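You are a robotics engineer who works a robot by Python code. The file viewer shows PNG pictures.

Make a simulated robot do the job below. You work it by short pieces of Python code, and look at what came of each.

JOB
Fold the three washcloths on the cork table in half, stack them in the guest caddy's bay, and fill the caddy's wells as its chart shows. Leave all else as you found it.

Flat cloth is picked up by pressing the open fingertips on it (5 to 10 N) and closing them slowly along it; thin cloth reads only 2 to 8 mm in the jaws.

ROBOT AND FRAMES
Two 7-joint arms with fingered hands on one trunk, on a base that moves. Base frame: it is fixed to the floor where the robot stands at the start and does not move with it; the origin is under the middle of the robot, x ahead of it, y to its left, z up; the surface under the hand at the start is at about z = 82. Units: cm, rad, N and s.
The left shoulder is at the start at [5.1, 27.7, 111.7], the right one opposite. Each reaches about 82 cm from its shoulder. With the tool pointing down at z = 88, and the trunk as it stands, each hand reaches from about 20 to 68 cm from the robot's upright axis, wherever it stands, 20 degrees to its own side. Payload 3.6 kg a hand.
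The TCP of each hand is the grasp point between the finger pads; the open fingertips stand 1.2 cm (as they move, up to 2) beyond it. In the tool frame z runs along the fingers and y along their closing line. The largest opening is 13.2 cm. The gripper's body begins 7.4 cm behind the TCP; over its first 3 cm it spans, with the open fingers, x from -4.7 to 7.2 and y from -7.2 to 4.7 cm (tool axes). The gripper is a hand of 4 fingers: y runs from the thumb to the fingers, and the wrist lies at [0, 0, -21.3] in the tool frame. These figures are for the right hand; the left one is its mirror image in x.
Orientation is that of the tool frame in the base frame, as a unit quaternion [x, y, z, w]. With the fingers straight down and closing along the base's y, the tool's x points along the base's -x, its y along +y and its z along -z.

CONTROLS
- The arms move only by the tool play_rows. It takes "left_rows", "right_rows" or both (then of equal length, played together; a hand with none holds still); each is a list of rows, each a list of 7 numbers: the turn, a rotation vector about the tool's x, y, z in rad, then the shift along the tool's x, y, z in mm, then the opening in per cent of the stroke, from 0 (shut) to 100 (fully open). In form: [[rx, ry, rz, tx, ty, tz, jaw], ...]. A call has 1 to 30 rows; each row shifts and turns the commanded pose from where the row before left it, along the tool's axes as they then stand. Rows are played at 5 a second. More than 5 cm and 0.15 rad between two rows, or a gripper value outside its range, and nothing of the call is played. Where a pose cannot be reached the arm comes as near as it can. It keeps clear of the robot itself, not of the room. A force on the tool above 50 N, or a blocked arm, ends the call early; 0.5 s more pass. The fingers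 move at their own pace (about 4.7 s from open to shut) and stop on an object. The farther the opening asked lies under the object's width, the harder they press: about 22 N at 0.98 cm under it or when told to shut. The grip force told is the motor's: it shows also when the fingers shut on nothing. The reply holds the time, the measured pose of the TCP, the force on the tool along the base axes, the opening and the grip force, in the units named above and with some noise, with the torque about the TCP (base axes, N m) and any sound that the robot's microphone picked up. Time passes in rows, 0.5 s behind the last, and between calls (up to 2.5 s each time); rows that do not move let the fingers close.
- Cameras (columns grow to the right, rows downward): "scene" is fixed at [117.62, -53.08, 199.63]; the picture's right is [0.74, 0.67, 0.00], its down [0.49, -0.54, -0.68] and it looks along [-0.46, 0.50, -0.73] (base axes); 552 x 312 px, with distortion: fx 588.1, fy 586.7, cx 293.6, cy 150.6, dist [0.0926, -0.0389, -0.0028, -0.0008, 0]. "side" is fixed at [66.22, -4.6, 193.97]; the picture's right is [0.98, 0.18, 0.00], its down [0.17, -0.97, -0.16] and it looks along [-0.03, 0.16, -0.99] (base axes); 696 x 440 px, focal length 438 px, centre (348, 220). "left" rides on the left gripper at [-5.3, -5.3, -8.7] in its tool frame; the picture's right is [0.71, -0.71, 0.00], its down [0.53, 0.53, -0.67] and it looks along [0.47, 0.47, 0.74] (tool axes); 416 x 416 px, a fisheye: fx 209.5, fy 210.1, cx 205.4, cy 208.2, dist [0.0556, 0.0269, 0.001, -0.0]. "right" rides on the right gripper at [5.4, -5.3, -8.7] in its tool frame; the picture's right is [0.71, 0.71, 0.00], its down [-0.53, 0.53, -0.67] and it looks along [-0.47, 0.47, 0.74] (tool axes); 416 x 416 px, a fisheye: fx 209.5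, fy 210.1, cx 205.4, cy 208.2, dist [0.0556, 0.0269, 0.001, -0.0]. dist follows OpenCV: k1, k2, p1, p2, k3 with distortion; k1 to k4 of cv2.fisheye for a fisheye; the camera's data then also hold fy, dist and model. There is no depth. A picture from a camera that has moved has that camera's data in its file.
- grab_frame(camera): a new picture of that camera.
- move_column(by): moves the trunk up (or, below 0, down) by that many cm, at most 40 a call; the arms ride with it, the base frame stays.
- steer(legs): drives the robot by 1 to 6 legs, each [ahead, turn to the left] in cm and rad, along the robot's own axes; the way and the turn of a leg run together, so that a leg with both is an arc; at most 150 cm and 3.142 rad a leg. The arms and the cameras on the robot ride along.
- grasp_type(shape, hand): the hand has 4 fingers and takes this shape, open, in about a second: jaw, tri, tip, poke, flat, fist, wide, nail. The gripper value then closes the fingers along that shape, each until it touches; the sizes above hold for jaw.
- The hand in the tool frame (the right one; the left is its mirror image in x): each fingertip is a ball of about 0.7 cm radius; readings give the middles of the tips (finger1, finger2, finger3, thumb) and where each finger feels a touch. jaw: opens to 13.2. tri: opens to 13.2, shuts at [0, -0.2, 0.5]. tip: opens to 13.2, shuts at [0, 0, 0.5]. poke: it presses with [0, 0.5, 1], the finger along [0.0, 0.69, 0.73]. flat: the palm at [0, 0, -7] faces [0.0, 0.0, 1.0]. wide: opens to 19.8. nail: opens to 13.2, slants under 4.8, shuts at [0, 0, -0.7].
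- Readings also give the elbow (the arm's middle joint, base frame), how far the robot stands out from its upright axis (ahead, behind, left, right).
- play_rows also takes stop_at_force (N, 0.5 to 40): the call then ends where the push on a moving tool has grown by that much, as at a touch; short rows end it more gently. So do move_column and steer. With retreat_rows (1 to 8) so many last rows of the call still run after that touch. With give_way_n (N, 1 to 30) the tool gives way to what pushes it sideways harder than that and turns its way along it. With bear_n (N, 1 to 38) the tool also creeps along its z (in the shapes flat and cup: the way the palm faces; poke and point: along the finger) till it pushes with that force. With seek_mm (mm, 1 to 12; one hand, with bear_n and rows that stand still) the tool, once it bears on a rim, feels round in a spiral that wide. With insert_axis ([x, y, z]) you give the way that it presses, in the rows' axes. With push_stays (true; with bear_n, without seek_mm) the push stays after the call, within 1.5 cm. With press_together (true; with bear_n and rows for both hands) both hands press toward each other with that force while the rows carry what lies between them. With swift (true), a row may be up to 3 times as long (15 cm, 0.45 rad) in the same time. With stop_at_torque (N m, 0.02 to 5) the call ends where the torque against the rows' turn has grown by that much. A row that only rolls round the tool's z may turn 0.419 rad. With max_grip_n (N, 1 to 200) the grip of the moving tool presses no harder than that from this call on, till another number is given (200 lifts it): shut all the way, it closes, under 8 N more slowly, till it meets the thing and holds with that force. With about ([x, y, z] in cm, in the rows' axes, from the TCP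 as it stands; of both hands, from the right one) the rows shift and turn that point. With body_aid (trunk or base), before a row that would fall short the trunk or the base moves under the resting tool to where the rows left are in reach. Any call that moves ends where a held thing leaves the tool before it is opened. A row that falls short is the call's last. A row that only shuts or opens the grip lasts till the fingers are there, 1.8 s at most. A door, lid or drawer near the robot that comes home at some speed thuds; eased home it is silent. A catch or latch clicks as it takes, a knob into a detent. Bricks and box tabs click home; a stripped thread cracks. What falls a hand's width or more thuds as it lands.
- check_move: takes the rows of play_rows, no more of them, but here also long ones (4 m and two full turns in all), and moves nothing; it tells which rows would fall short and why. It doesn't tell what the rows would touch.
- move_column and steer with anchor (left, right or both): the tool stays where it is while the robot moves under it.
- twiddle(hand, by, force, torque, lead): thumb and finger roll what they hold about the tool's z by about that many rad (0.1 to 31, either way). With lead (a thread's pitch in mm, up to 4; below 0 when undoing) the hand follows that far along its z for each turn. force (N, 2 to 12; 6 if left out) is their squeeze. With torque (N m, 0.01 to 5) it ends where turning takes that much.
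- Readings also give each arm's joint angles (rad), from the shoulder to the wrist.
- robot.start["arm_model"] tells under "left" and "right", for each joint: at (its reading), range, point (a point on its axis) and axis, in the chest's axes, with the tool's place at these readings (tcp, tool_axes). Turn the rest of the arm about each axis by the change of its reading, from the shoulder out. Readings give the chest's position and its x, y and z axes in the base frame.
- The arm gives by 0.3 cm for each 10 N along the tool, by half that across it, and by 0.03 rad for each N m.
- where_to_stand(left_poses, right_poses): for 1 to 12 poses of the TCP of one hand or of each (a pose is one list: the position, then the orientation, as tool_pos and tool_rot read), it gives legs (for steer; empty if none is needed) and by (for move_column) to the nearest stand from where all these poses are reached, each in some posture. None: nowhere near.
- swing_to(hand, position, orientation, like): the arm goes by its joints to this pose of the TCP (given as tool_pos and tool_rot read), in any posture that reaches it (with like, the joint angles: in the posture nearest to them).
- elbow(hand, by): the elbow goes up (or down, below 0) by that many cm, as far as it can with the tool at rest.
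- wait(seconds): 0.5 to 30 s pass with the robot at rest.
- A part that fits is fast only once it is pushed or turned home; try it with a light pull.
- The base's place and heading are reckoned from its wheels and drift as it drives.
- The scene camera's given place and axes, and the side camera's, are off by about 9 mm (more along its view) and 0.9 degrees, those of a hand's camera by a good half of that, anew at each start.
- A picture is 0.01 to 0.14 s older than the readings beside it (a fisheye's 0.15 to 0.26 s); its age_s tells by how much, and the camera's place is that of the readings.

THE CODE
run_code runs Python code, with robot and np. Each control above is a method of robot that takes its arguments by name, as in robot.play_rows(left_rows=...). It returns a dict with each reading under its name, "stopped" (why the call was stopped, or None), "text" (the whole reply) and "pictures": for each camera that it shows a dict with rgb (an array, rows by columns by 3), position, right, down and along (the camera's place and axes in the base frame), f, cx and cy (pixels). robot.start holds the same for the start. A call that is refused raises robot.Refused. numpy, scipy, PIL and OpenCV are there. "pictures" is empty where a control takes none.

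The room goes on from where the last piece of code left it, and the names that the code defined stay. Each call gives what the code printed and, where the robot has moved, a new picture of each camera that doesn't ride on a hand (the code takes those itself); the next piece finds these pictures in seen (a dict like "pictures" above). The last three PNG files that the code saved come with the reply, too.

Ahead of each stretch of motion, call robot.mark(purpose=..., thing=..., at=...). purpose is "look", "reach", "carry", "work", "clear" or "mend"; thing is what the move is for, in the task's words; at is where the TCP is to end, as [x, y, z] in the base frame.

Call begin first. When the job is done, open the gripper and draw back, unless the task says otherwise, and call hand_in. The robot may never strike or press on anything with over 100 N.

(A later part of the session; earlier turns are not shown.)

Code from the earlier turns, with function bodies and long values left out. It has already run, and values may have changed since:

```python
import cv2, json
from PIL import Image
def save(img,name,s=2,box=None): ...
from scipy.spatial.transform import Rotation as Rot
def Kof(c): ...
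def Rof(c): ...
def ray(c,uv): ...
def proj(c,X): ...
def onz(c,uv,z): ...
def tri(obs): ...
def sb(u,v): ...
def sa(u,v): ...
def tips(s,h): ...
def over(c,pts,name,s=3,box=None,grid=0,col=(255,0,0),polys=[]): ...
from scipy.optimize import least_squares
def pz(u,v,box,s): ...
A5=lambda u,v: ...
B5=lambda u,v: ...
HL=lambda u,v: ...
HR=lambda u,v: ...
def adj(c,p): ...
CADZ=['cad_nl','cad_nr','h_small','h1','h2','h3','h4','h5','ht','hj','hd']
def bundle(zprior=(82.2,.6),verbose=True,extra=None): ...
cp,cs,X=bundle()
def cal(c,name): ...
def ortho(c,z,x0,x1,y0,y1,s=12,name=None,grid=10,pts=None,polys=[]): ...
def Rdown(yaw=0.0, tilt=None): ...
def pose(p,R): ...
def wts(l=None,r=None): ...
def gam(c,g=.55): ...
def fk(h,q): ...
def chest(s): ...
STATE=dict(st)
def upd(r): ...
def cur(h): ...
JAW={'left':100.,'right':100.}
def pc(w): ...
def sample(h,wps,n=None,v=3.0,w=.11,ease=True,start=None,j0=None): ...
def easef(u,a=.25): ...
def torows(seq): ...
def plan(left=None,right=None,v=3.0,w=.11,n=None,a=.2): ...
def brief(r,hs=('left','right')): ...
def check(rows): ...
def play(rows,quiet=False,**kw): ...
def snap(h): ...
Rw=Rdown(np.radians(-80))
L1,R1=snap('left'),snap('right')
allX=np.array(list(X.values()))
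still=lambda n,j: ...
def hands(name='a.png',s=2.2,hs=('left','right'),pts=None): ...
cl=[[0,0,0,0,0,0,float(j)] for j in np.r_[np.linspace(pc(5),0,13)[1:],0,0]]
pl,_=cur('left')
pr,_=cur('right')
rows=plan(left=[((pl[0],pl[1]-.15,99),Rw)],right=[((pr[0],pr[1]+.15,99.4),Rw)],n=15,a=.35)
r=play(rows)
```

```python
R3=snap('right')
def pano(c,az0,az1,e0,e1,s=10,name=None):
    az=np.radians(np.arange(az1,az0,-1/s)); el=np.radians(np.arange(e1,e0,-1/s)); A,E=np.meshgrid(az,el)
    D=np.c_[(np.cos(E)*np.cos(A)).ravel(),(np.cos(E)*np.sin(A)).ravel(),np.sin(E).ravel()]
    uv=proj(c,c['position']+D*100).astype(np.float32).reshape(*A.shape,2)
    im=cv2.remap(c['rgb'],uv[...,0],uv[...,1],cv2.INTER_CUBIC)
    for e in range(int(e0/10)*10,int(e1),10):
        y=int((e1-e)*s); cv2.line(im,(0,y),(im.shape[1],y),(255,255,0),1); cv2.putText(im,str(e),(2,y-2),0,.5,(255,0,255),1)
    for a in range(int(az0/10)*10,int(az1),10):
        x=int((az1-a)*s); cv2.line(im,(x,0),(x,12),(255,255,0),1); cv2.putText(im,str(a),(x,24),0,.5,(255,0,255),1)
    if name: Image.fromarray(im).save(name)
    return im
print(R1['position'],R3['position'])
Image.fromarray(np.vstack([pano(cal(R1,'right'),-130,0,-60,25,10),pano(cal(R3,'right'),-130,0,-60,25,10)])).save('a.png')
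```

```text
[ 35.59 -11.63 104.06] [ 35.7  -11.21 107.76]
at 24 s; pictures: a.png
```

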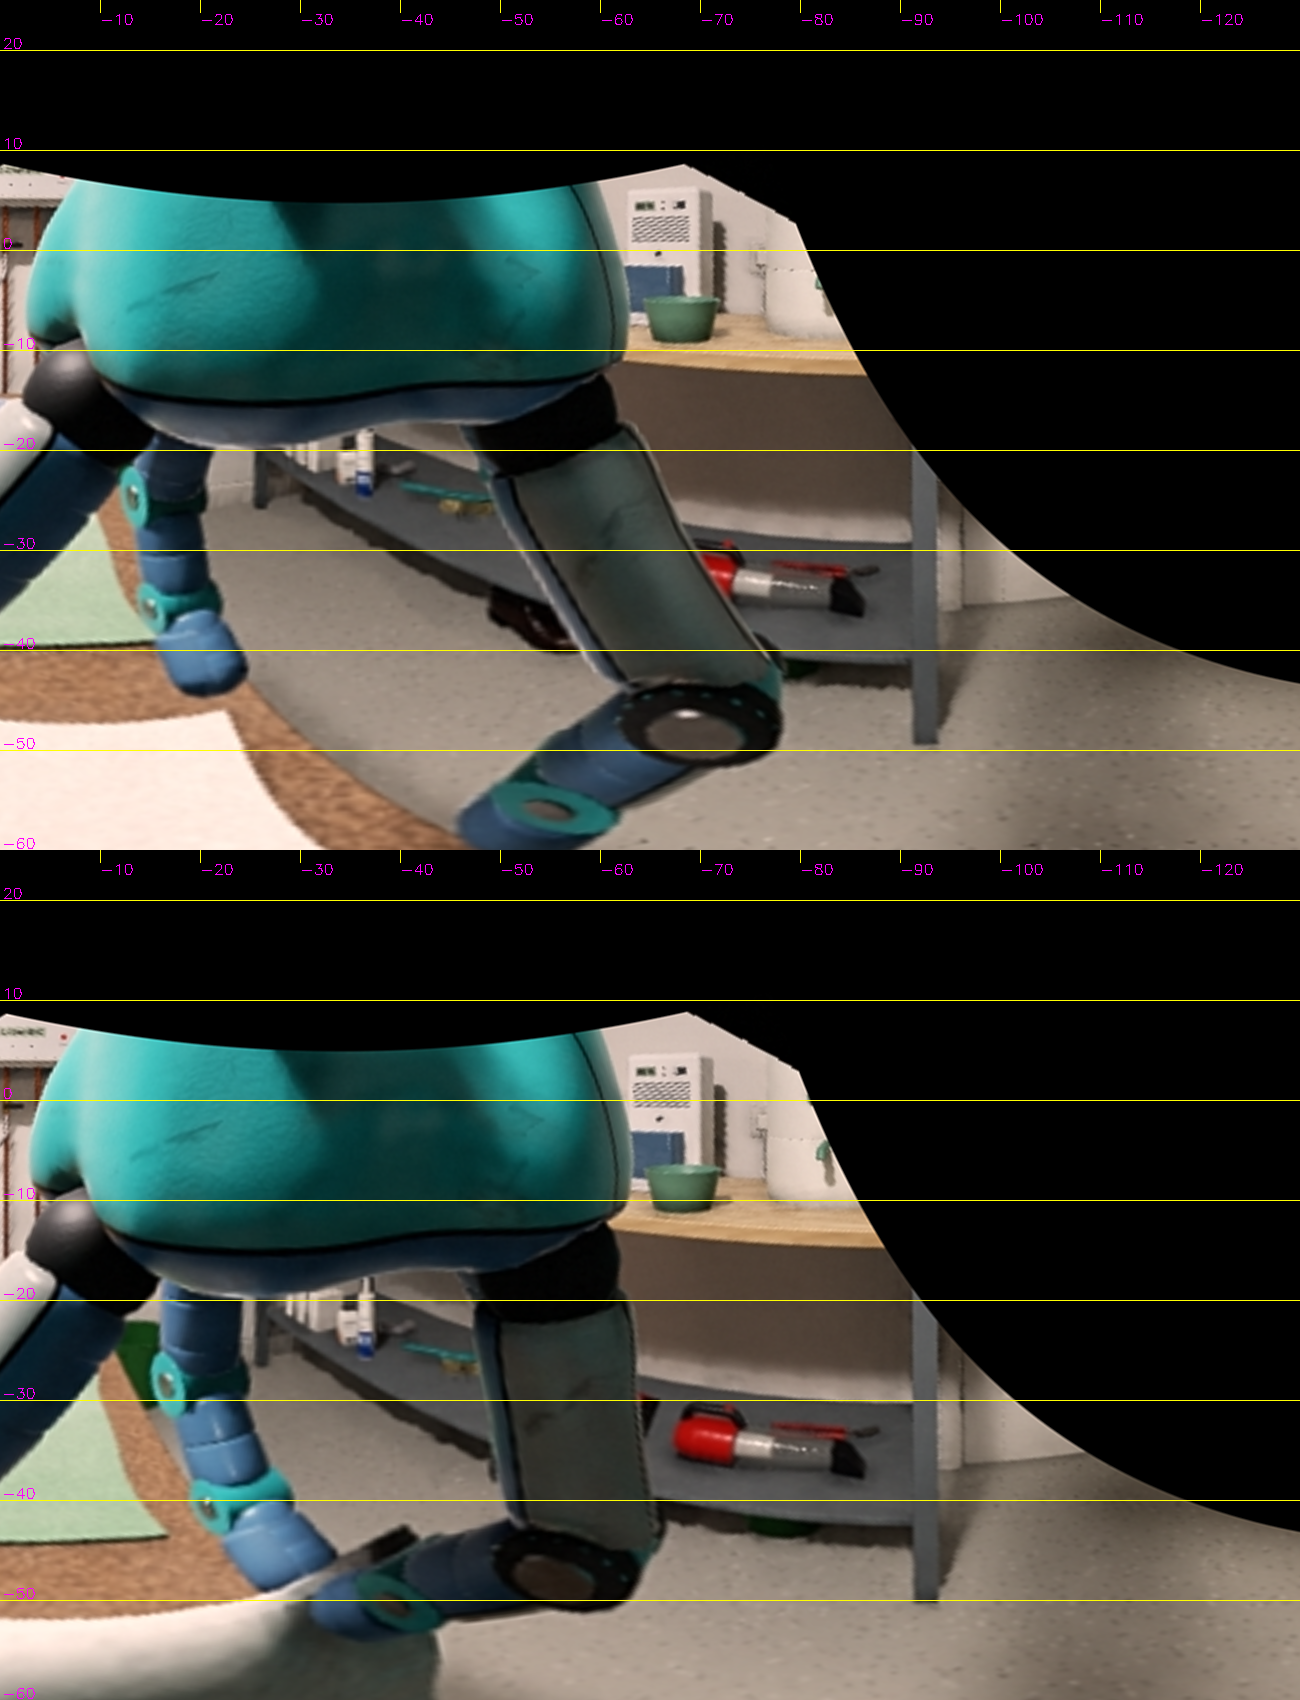

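```python
def base(): return np.array(STATE['robot x, y, heading'],float)
def rel(stand,p,R):
    """pose for a future stand, expressed at the present stand"""
    b=base(); Q=Rot.from_euler('z',b[2]-stand[2])
    return Q.apply(np.array(p,float)-[stand[0],stand[1],0])+[b[0],b[1],0], Q*R
def longrows(h,poses,j=0):
    seq=[cur(h)+(j,)]+[(np.array(p,float),R,j) for p,R in poses]
    return torows(seq)
def chk(stand,left=None,right=None):
    kw={}
    if left: kw['left_rows']=longrows('left',[rel(stand,*x) for x in left],JAW['left'])
    if right: kw['right_rows']=longrows('right',[rel(stand,*x) for x in right],JAW['right'])
    t=robot.check_move(**kw)['text']; print('  ',[l[:330] for l in t.split('\n') if 'fingertips' not in l])
def Rt(yaw,tx): return Rdown(np.radians(yaw),[np.radians(tx),0,0])
for stand in [(101,-47,np.pi/2),(101,-49,np.pi/2),(104,-48,np.pi/2)]:
    print(stand)
    for t in (30,40):
        chk(stand,[((97.2,23.5,94),Rt(0,t)),((97.2,14,86),Rt(0,t))],[((117.8,23.5,94),Rt(0,t)),((117.8,14,86),Rt(0,t))])
    chk(stand,[((64,-6.4,92),Rt(10,0)),((64,-6.4,83.4),Rt(10,0))],[((84.5,-6.4,92),Rt(10,0)),((84.5,-6.4,83.4),Rt(10,0))])
def simdrive(legs,b=None,n=25):
    b=np.array(base() if b is None else b,float); out=[b.copy()]
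    for d,t in legs:
        for i in range(n):
            b[0]+=d/n*np.cos(b[2]+t/n/2); b[1]+=d/n*np.sin(b[2]+t/n/2); b[2]+=t/n; out.append(b.copy())
    return np.array(out)
def rectpts(x0,x1,y0,y1): 
    return np.array([(x,y) for x in np.linspace(x0,x1,max(2,int(x1-x0))) for y in (y0,y1)]+[(x,y) for y in np.linspace(y0,y1,max(2,int(y1-y0))) for x in (x0,x1)])
OB={'leg1':rectpts(28,34,-20,-14),'leg2':rectpts(114,120,-21,-15),'top':rectpts(25,123,-22,38),'bench':rectpts(27,230,-157,-98),'ntab':rectpts(14,130,39,100),'wood':rectpts(-120,-66,-100,-20)}
def clear(path):
    for k,P in OB.items():
        hx,hy=(19,20) if k=='top' else (25,23)
        ds=[]
        for b in path:
            c,s=np.cos(b[2]),np.sin(b[2]); q=(P-b[:2])@np.array([[c,-s],[s,c]])
            e=np.abs(q)-[hx,hy]; ds.append((np.linalg.norm(np.maximum(e,0),axis=1)+np.minimum(e.max(1),0)).min())
        print(k,round(min(ds),1),'at',path[int(np.argmin(ds))],end=' | ')
    print('\nend',path[-1])
legs=[[-22,-1.25],[48,0],[44,1.246],[64,0],[12.5,1.571]]
clear(simdrive(legs))
```

```text
(101, -47, 1.5707963267948966)
   ['every row is in reach']
   ['every row is in reach']
   ["right hand would fall short: row 1, 2 (row 1: the arm would meet the robot's body; short by 4.0 cm and 0.0 rad; no clear posture reaches the last pose from here; it does with the base 10.0 cm ahead and 0.0 to the left and the trunk moved by -30.0; it does with the tool turned by [0.436, -0.297, 0.0] rad about the base axes; with"]
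(101, -49, 1.5707963267948966)
   ['left hand would fall short: row 1 (row 1: the arm is stretched; short by 1.7 cm and 0.035 rad; another posture of the arm reaches the last pose; with body_aid the robot looks for a place from which the rows are in reach)']
   ['every row is in reach']
   ["right hand would fall short: row 1, 2 (row 1: the arm would meet the robot's body; short by 4.6 cm and 0.0 rad; no clear posture reaches the last pose from here; it does with the base 10.0 cm ahead and 0.0 to the left and the trunk moved by -30.0; with body_aid the robot looks for a place from which the rows are in reach)"]
(104, -48, 1.5707963267948966)
   ['every row is in reach']
   ['every row is in reach']
   ["right hand would fall short: row 1, 2 (row 1: the arm would meet the robot's body; short by 7.3 cm and 0.0 rad; no clear posture reaches the last pose from here; with body_aid the robot looks for a place from which the rows are in reach)"]
leg1 3.0 at [-0.07 -0.    0.  ] | leg2 3.6 at [103.92 -49.59   1.57] | top 5.1 at [102.69 -53.86   1.01] | bench 8.6 at [101.04 -55.73   0.69] | ntab 14.8 at [-16.82  11.98  -1.25] | wood 28.2 at [-8.52  2.12 -0.5 ] | 
end [103.92 -49.59   1.57]
at 24 s; pictures: scene, side
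```

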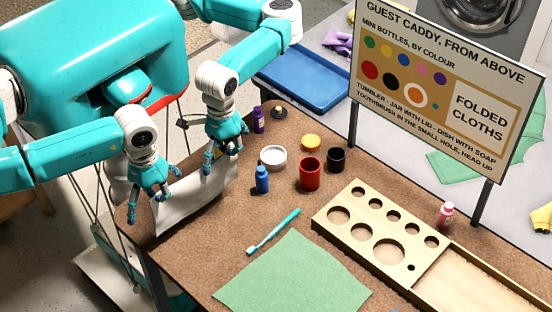

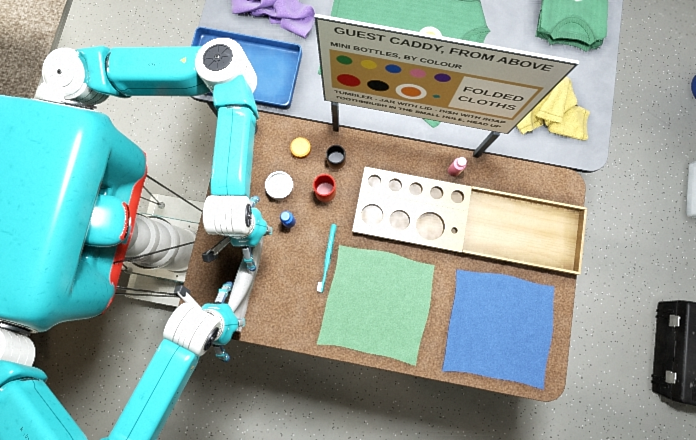

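```python
robot.mark(purpose='carry',thing='folded white washcloth to the bay',at=[97.2,14,86])
r=upd(robot.steer(legs=[[-22,-1.25],[49,0],[44,1.246],[20,0]])); print(r['text'])
ps=hands()
ims=[ortho(cal(p,h),82.2,20,130,-40,45,7,None,10,pts=allX) for p,h in zip(ps,('left','right'))]
Image.fromarray(np.hstack(ims)).save('b.png')
```

```text
time_s: 34.9
left_tool_pos: [97.61, -55.39, 98.67]
left_tool_rot: [0.641, 0.768, 0.0, 0.001]
left_contact_force: [0.0, -0.1, -0.2]
left_wrist_torque: [0.02, 0.01, -0.01]
left_gripper_width: 1.44
left_gripper_force: 21.7
left_shape: tip
left_fingertips: [[-7.57, -0.05, 0.38], [0.0, 0.58, 0.08], [7.47, -0.03, 0.37], [0.07, -0.91, 0.27]]
left_joint angles: [1.672, 0.585, -1.171, 1.623, -1.436, 1.686, -1.578]
left_elbow: [89.31, -27.91, 116.4]
right_tool_pos: [95.92, -75.66, 99.01]
right_tool_rot: [0.637, 0.771, -0.004, 0.0]
right_contact_force: [-0.7, 0.0, -0.4]
right_wrist_torque: [0.01, -0.11, -0.02]
right_gripper_width: 1.36
right_gripper_force: 21.8
right_shape: tip
right_fingertips: [[7.47, 0.02, 0.39], [0.02, 0.61, 0.21], [-7.51, -0.05, 0.46], [0.0, -0.64, 0.2]]
right_joint angles: [1.735, 0.967, -1.339, 1.901, 1.85, -1.546, 1.112]
right_elbow: [85.58, -102.57, 120.59]
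trunk travel left (down, up): [-37.6, 30.0]
robot x, y, heading: [53.5, -60.59, 0.012]
stands out: [48.0, 26.0, 38.0, 48.0]
chest position: [54.94, -60.43, 109.9]
chest axes: [[0.9987, 0.0089, -0.0498], [-0.009, 1.0, -0.0002], [0.0498, 0.0007, 0.9988]]
cut short: leg 3
at 37 s; pictures: scene, side, a.png, b.png
```

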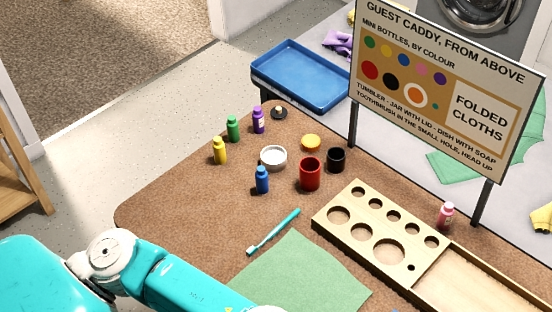

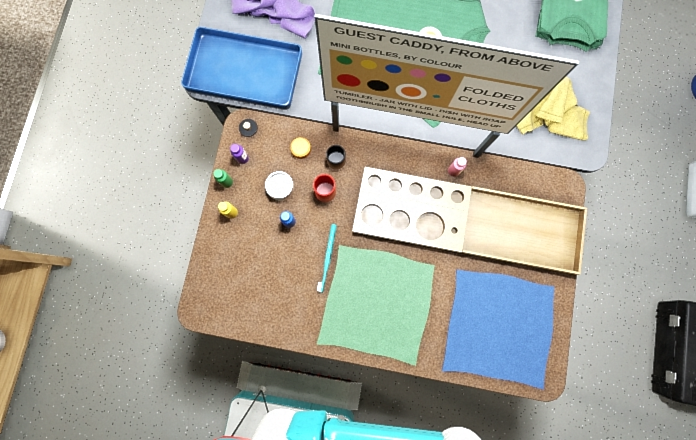

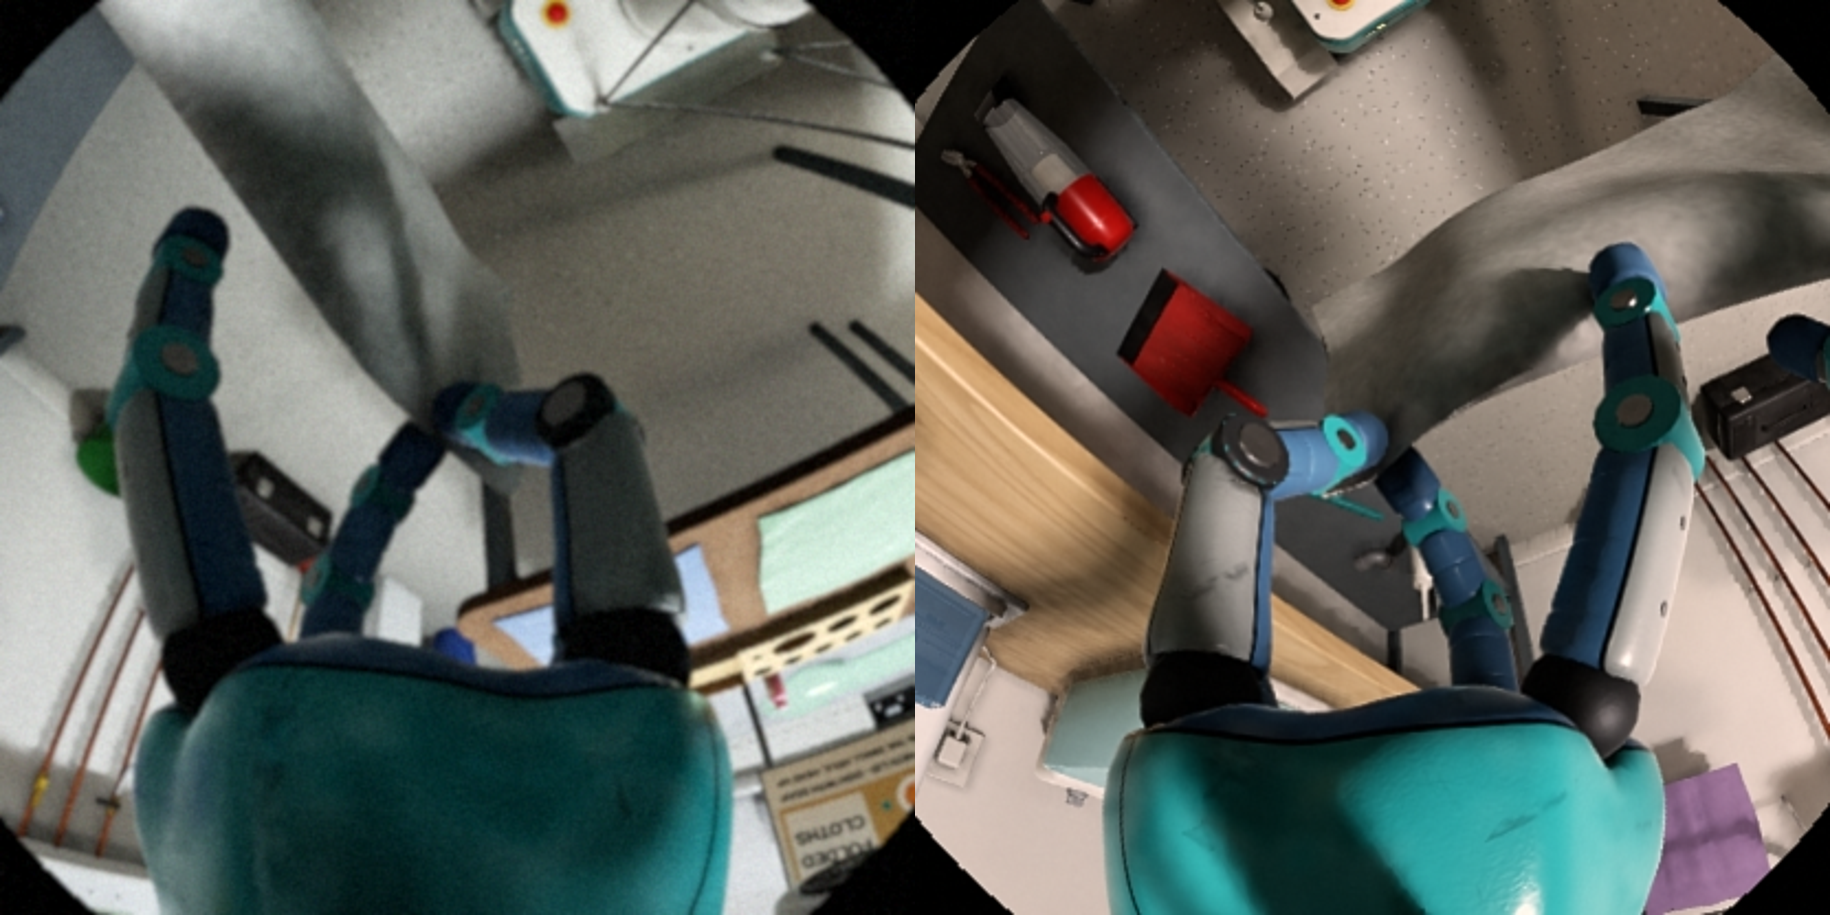

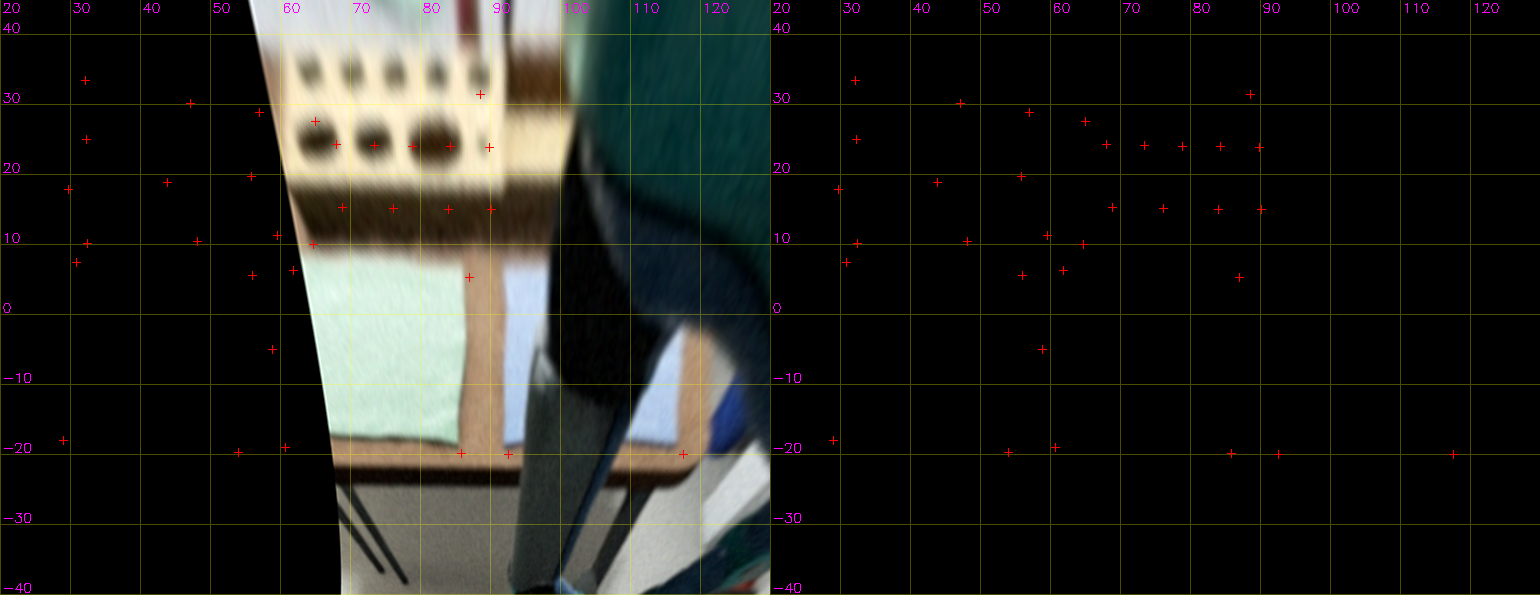

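```python
print(r['stopped'], simdrive([[-22,-1.25],[49,0],[44,1.246],[20,0]],b=[-.07,0,.004])[-1])
S2=cal(snap('side'),'side')
over(S2,None,'a.png',6,(200,330,420,440),20)
for z in (8,12,16): print(z,onz(S2,[(242,362),(362,382)],z).ravel())
Lq=cal(ps[0],'left'); Rq=cal(ps[1],'right')
Image.fromarray(np.hstack([ortho(gam(Lq,.7),0,0,150,-120,50,5,None,10),ortho(gam(Rq,.7),0,0,150,-120,50,5,None,10)])).save('b.png')
```

```text
None [ 52.28 -58.5   -0.  ]
8 [ 28.48 -40.17   8.    78.33 -39.46   8.  ]
12 [ 29.29 -39.43  12.    78.07 -38.73  12.  ]
16 [ 30.09 -38.69  16.    77.81 -38.01  16.  ]
at 39 s; pictures: a.png, b.png
```

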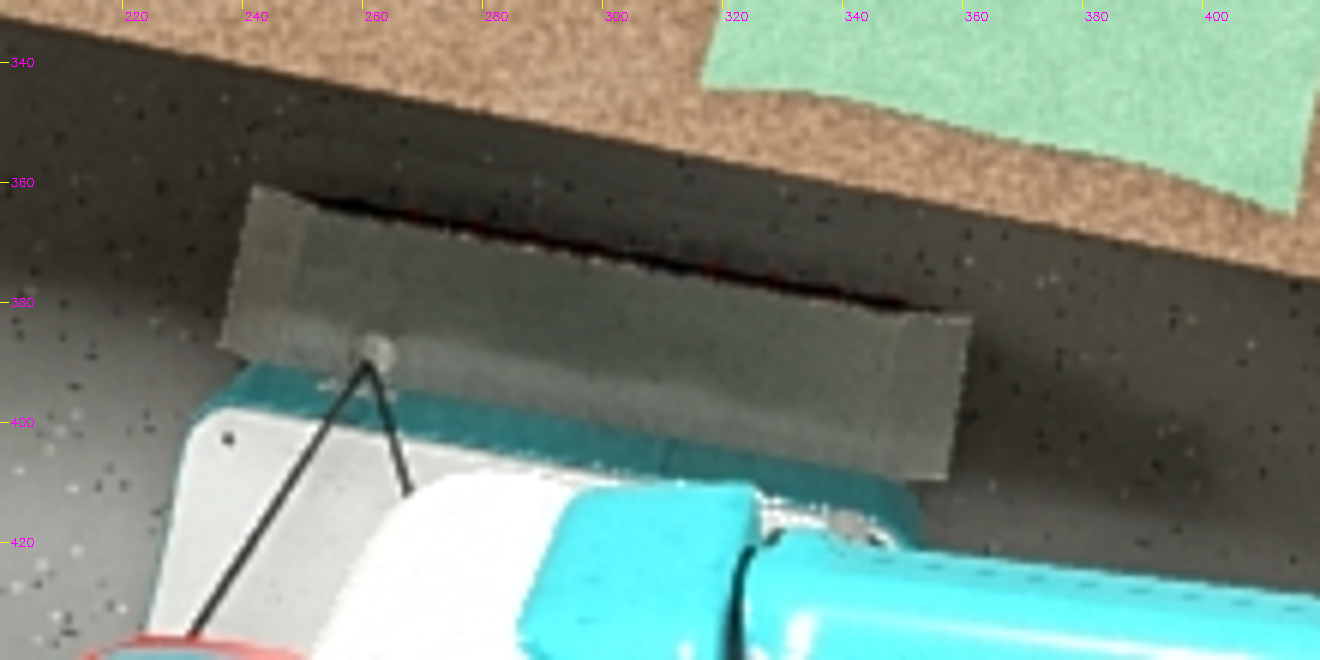

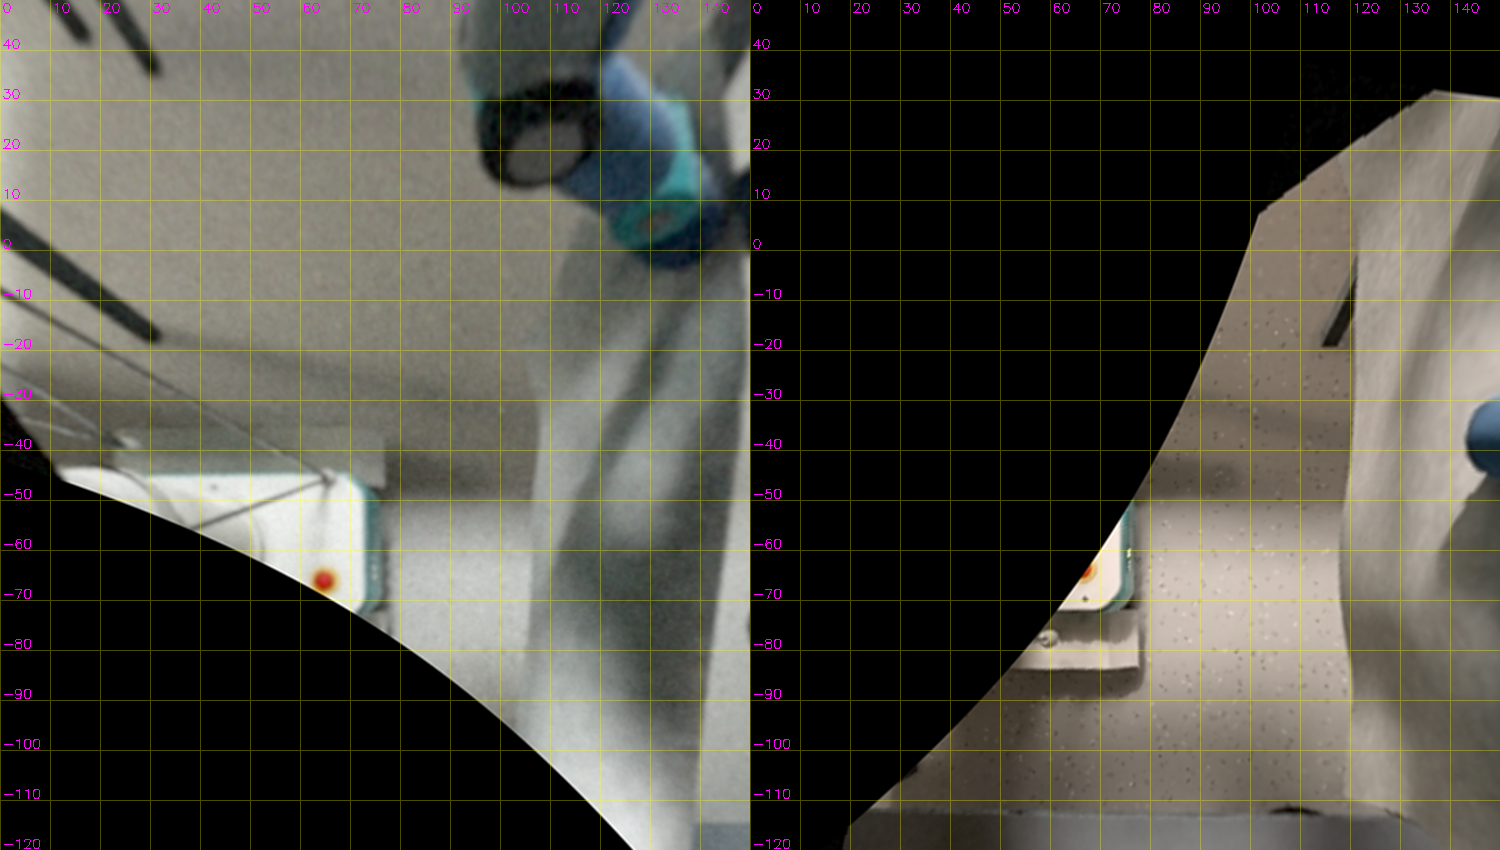

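```python
OB['leg2']=rectpts(114,118,-20,-16)
legs=[[37.5,0],[19.0,1.559]]
clear(simdrive(legs))
r=upd(robot.steer(legs=legs)); brief(r); print(base(),r.get('cut short'))
s3=dict(STATE); L3,R3=hands(pts=allX); S3,C3=snap('side'),snap('scene')
T3=np.vstack([tips(s3,'right'),tips(s3,'left')])
over(cal(S3,'side'),T3,'b.png',5,(410,200,660,440))
Image.fromarray(np.hstack([ortho(cal(p,h),84.5,55,130,-30,45,12,None,5,pts=[X[k] for k in CADZ]) for p,h in zip((L3,R3),('left','right'))])).save('c.png')
```

```text
leg1 17.8 at [ 58.   -60.54   0.01] | leg2 2.9 at [103.04 -47.95   1.57] | top 5.4 at [102.2 -52.4   1.2] | bench 6.9 at [ 98.09 -57.76   0.64] | ntab 59.7 at [101.9  -53.1    1.13] | wood 94.2 at [ 53.5  -60.59   0.01] | 
end [103.04 -47.95   1.57]
t 46.1 stopped: None
  left pos [108.41, -4.56, 98.8] rot [-0.046, 0.999, 0.003, -0.001] F [1.4, -0.2, 0.1] w 1.44 gf 21.9 elb [80.01, -10.2, 116.4]
  right pos [128.42, -7.9, 99.08] rot [-0.052, 0.999, -0.002, 0.001] F [1.3, -1.5, 0.3] w 1.36 gf 21.9 elb [154.21, -20.21, 120.6]
[109.71 -48.02   1.5 ] None
at 50 s; pictures: scene, side, a.png, b.png, c.png
```

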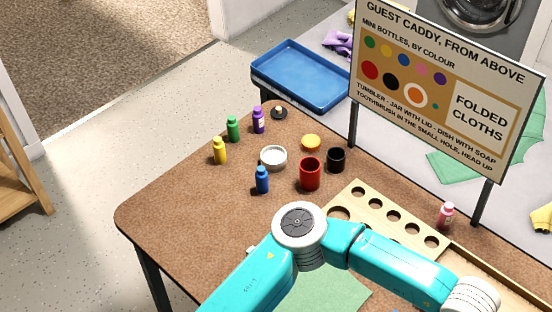

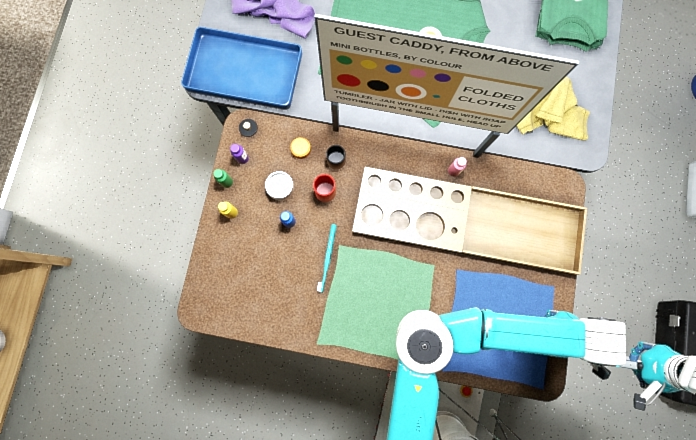

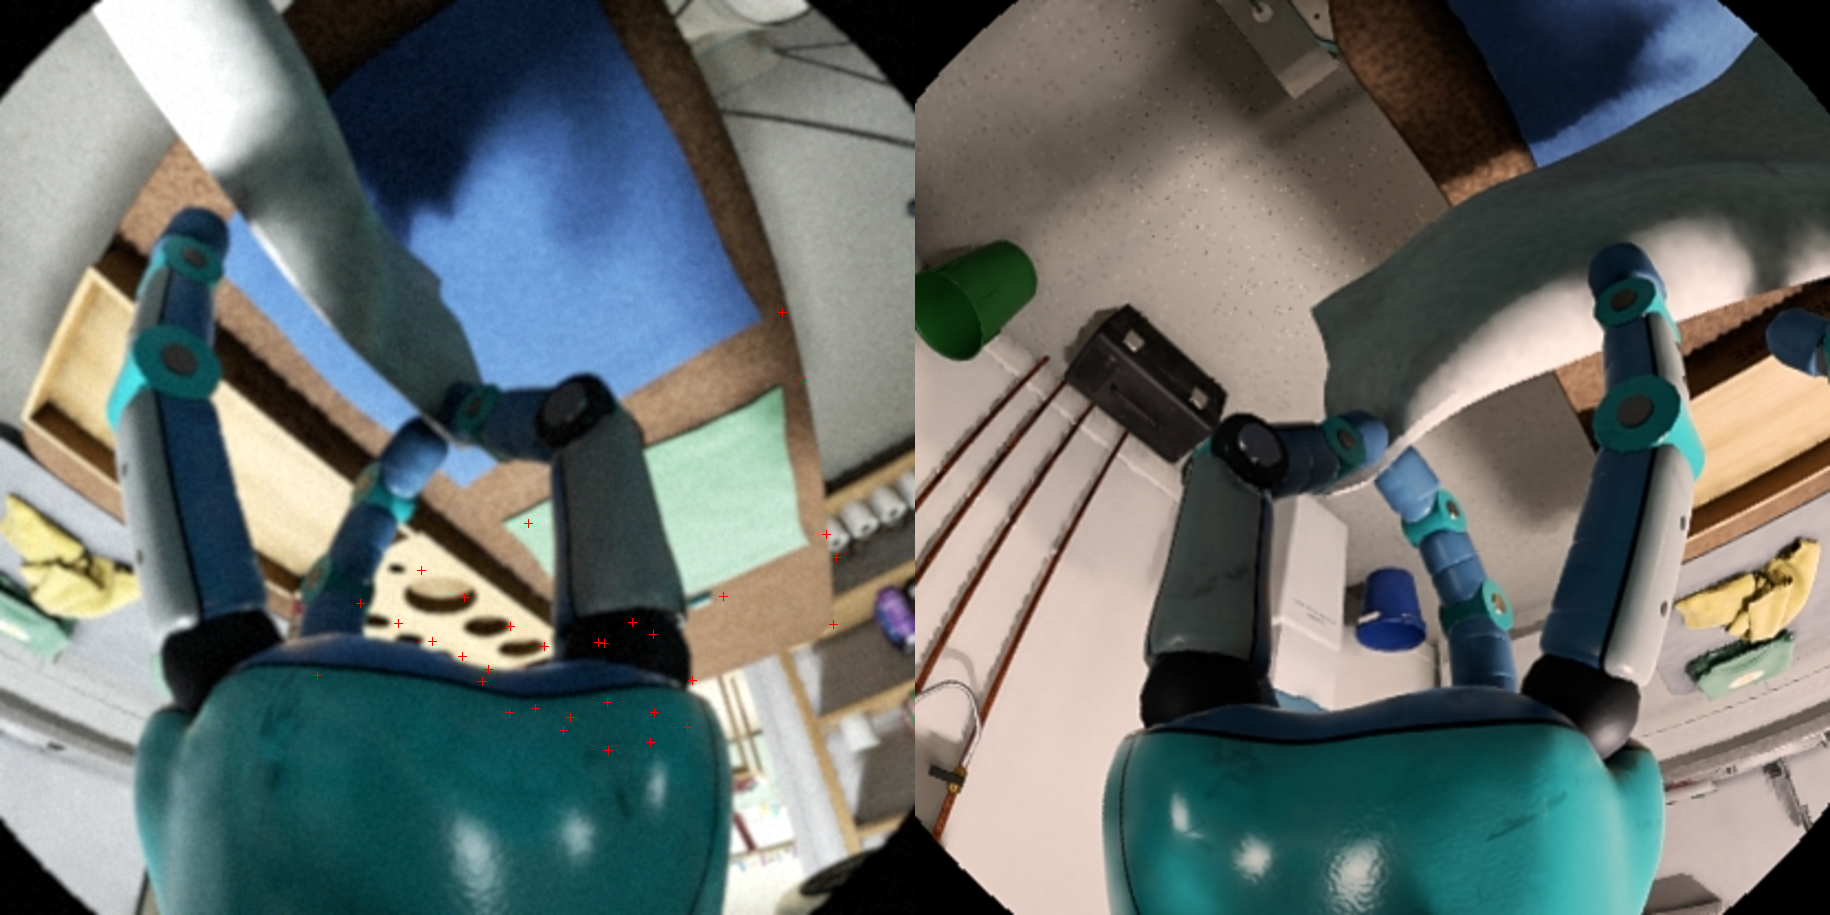

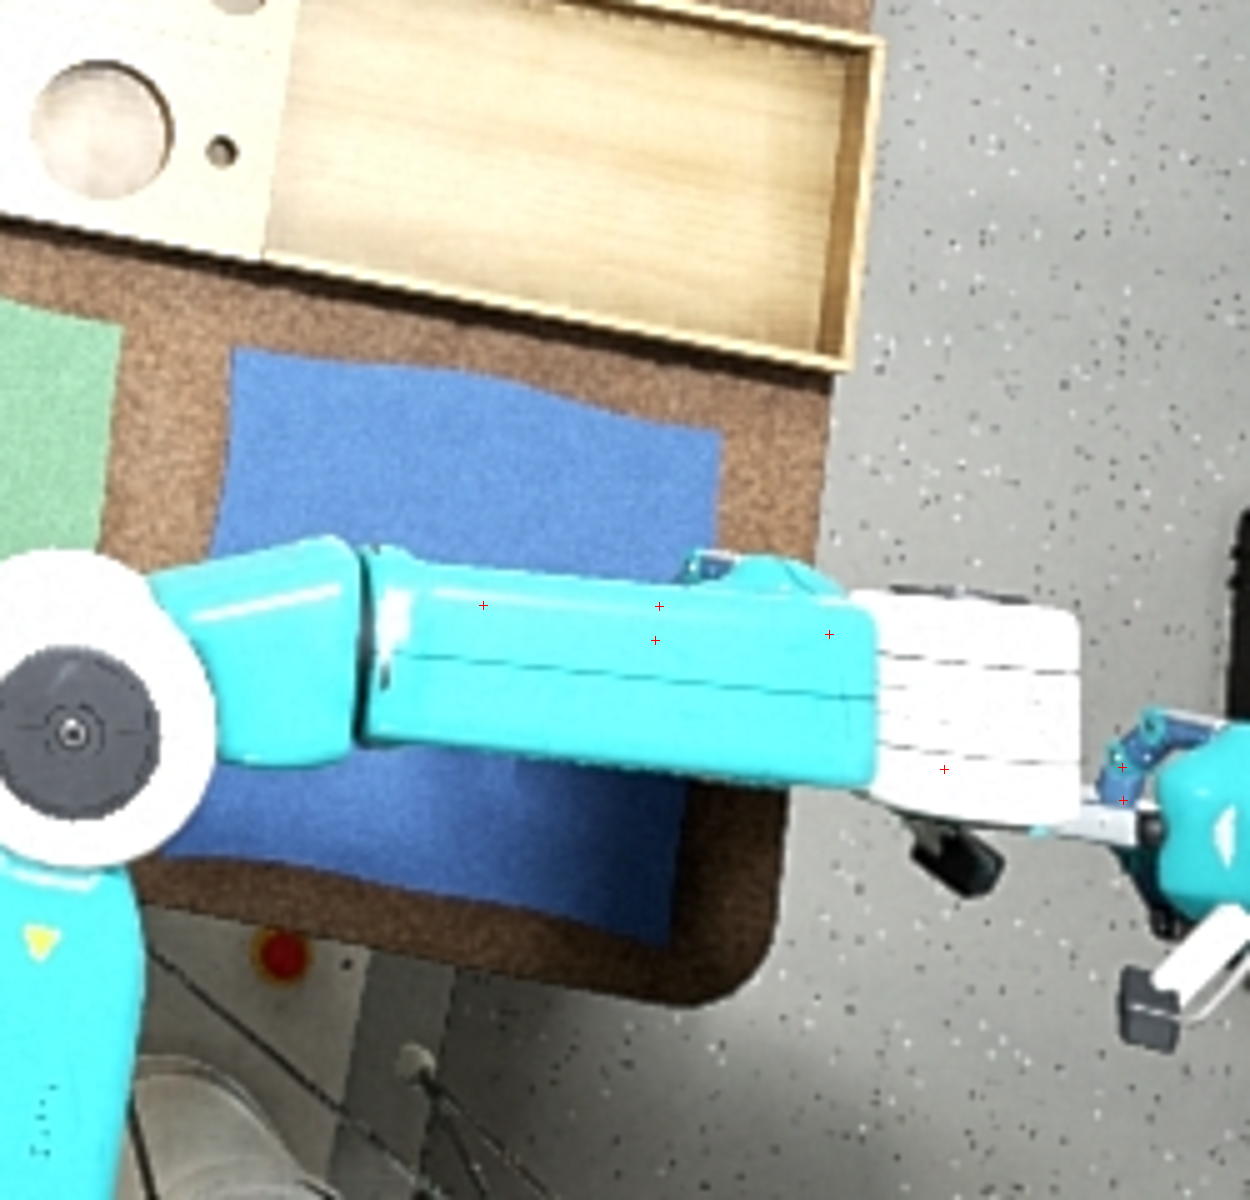

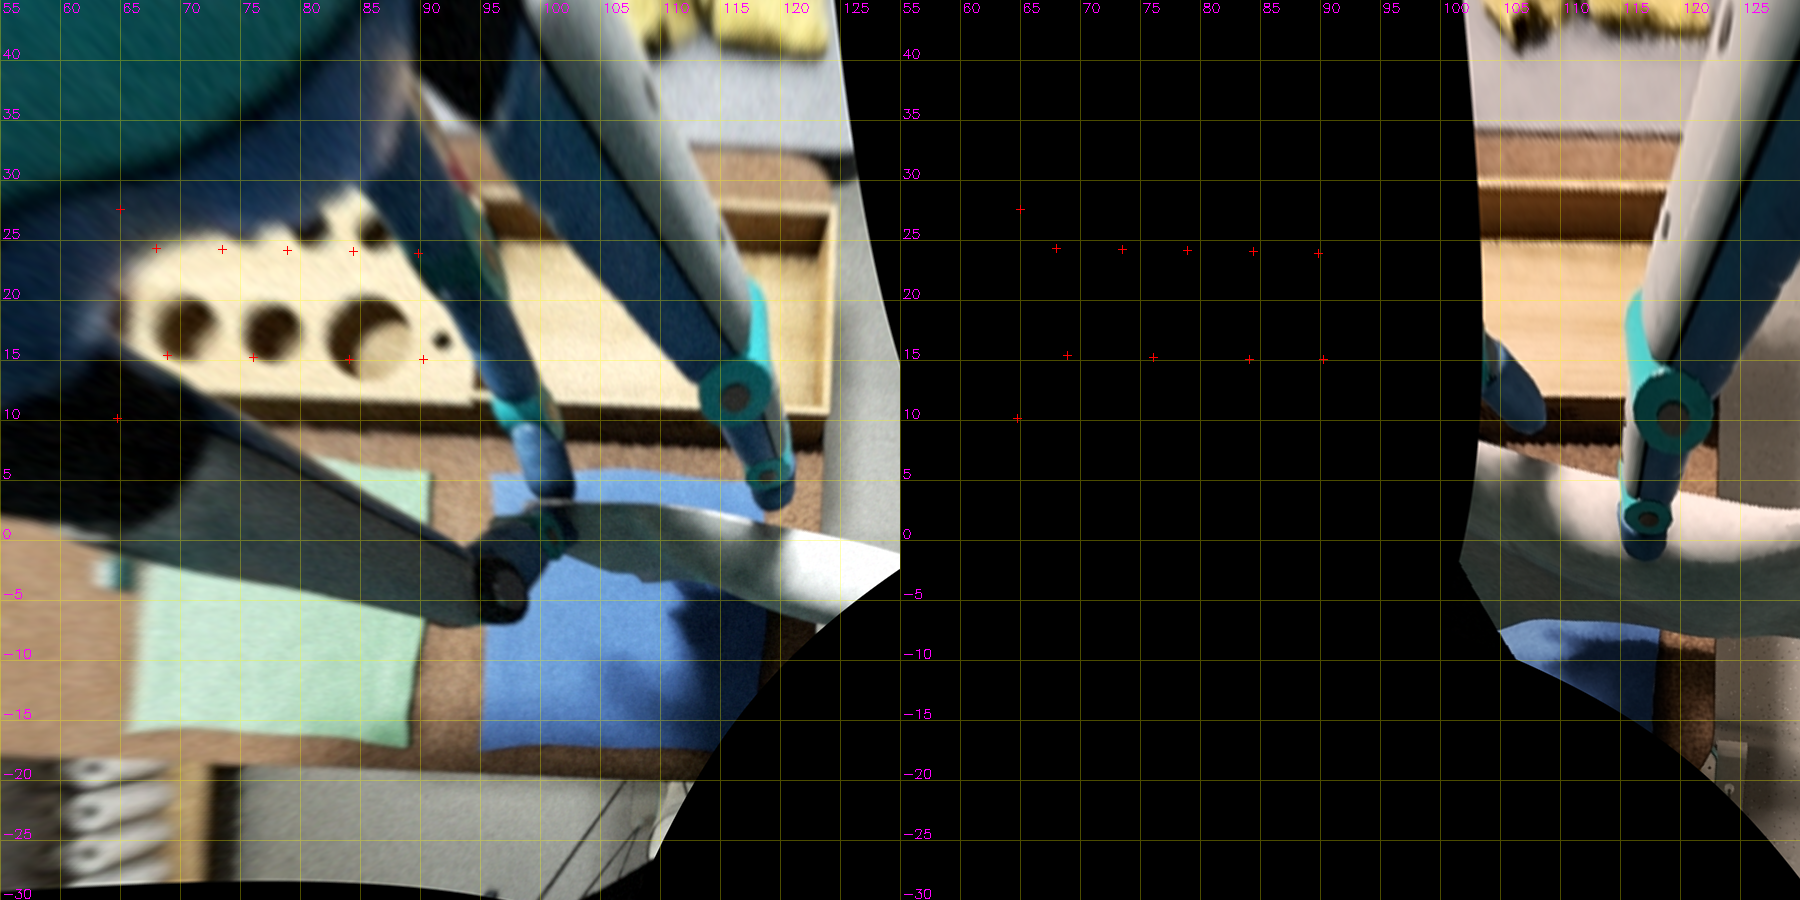

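```python
ortho(cs['S'],84.5,62,126,5,35,26,'a.png',2)
X['b_nl']=onz(cs['S'],sb(861,810),82.2)[0]; X['b_fl']=onz(cs['S'],sb(1153,858),82.2)[0]
H22=lambda u,v:pz(u%915,v,(0,0),2.2)
class TF:
    # world = Rz(th)(p-c)+c+t
    def __init__(s,t=(0,0,0),th=0.,c=None): s.t=np.array(t,float); s.th=th; s.c=np.r_[base()[:2],0] if c is None else np.array(c,float)
    @property
    def Q(s): return Rot.from_euler('z',s.th)
    def w(s,p): return s.Q.apply(np.array(p,float)-s.c)+s.c+s.t
    def o(s,p): return s.Q.inv().apply(np.array(p,float)-s.c-s.t)+s.c
    def oR(s,R): return s.Q.inv()*R
    def cam(s,c):
        d=dict(c); d['position']=s.w(c['position'])
        for k in('right','down','along'): d[k]=s.Q.apply(np.array(c[k],float))
        return d
    def __repr__(s): return 'TF t=%s th=%.2fdeg'%(s.t,np.degrees(s.th))
def locate(cam,obs,t0=None,sz=.3,sth=.05):
    P=np.array([X[k] if isinstance(k,str) else k for k,_ in obs]); U=np.array([u for _,u in obs]); t0=t0 or TF()
    def res(x): return np.r_[(proj(TF(x[:3],x[3],t0.c).cam(cam),P)-U).ravel(),(x[2]-t0.t[2])/sz,(x[3]-t0.th)/sth]
    s=least_squares(res,np.r_[t0.t,t0.th],loss='soft_l1'); print('res',s.fun[:-2].round(1)); return TF(s.x[:3],s.x[3],t0.c)
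tfL=locate(cal(L3,'left'),[('g_fr',H22(781,387)),('g_nr',H22(808,543)),('b_nr',H22(763,320)),('g_fl',H22(503,519)),('h_small',H22(398,569)),('hd',H22(440,597)),('hj',H22(487,626)),('ht',H22(521,648)),('b_nl',H22(468,487))])
print(tfL,tfL.w(np.r_[base()[:2],0]))
over(cal(C3,'scene'),None,'b.png',5,(290,160,552,312))
```

```text
res [ 0.4 -0.1 -0.9  0.  -0.1 -0.3  1.   2.2 -0.2 -0.3  0.5 -0.2  0.1  0.2  0.1 -0.2 -1.1 -0. ]
TF t=[ 0.69 -0.85  0.04] th=1.94deg [110.4  -48.87   0.04]
at 50 s; pictures: a.png, b.png
```

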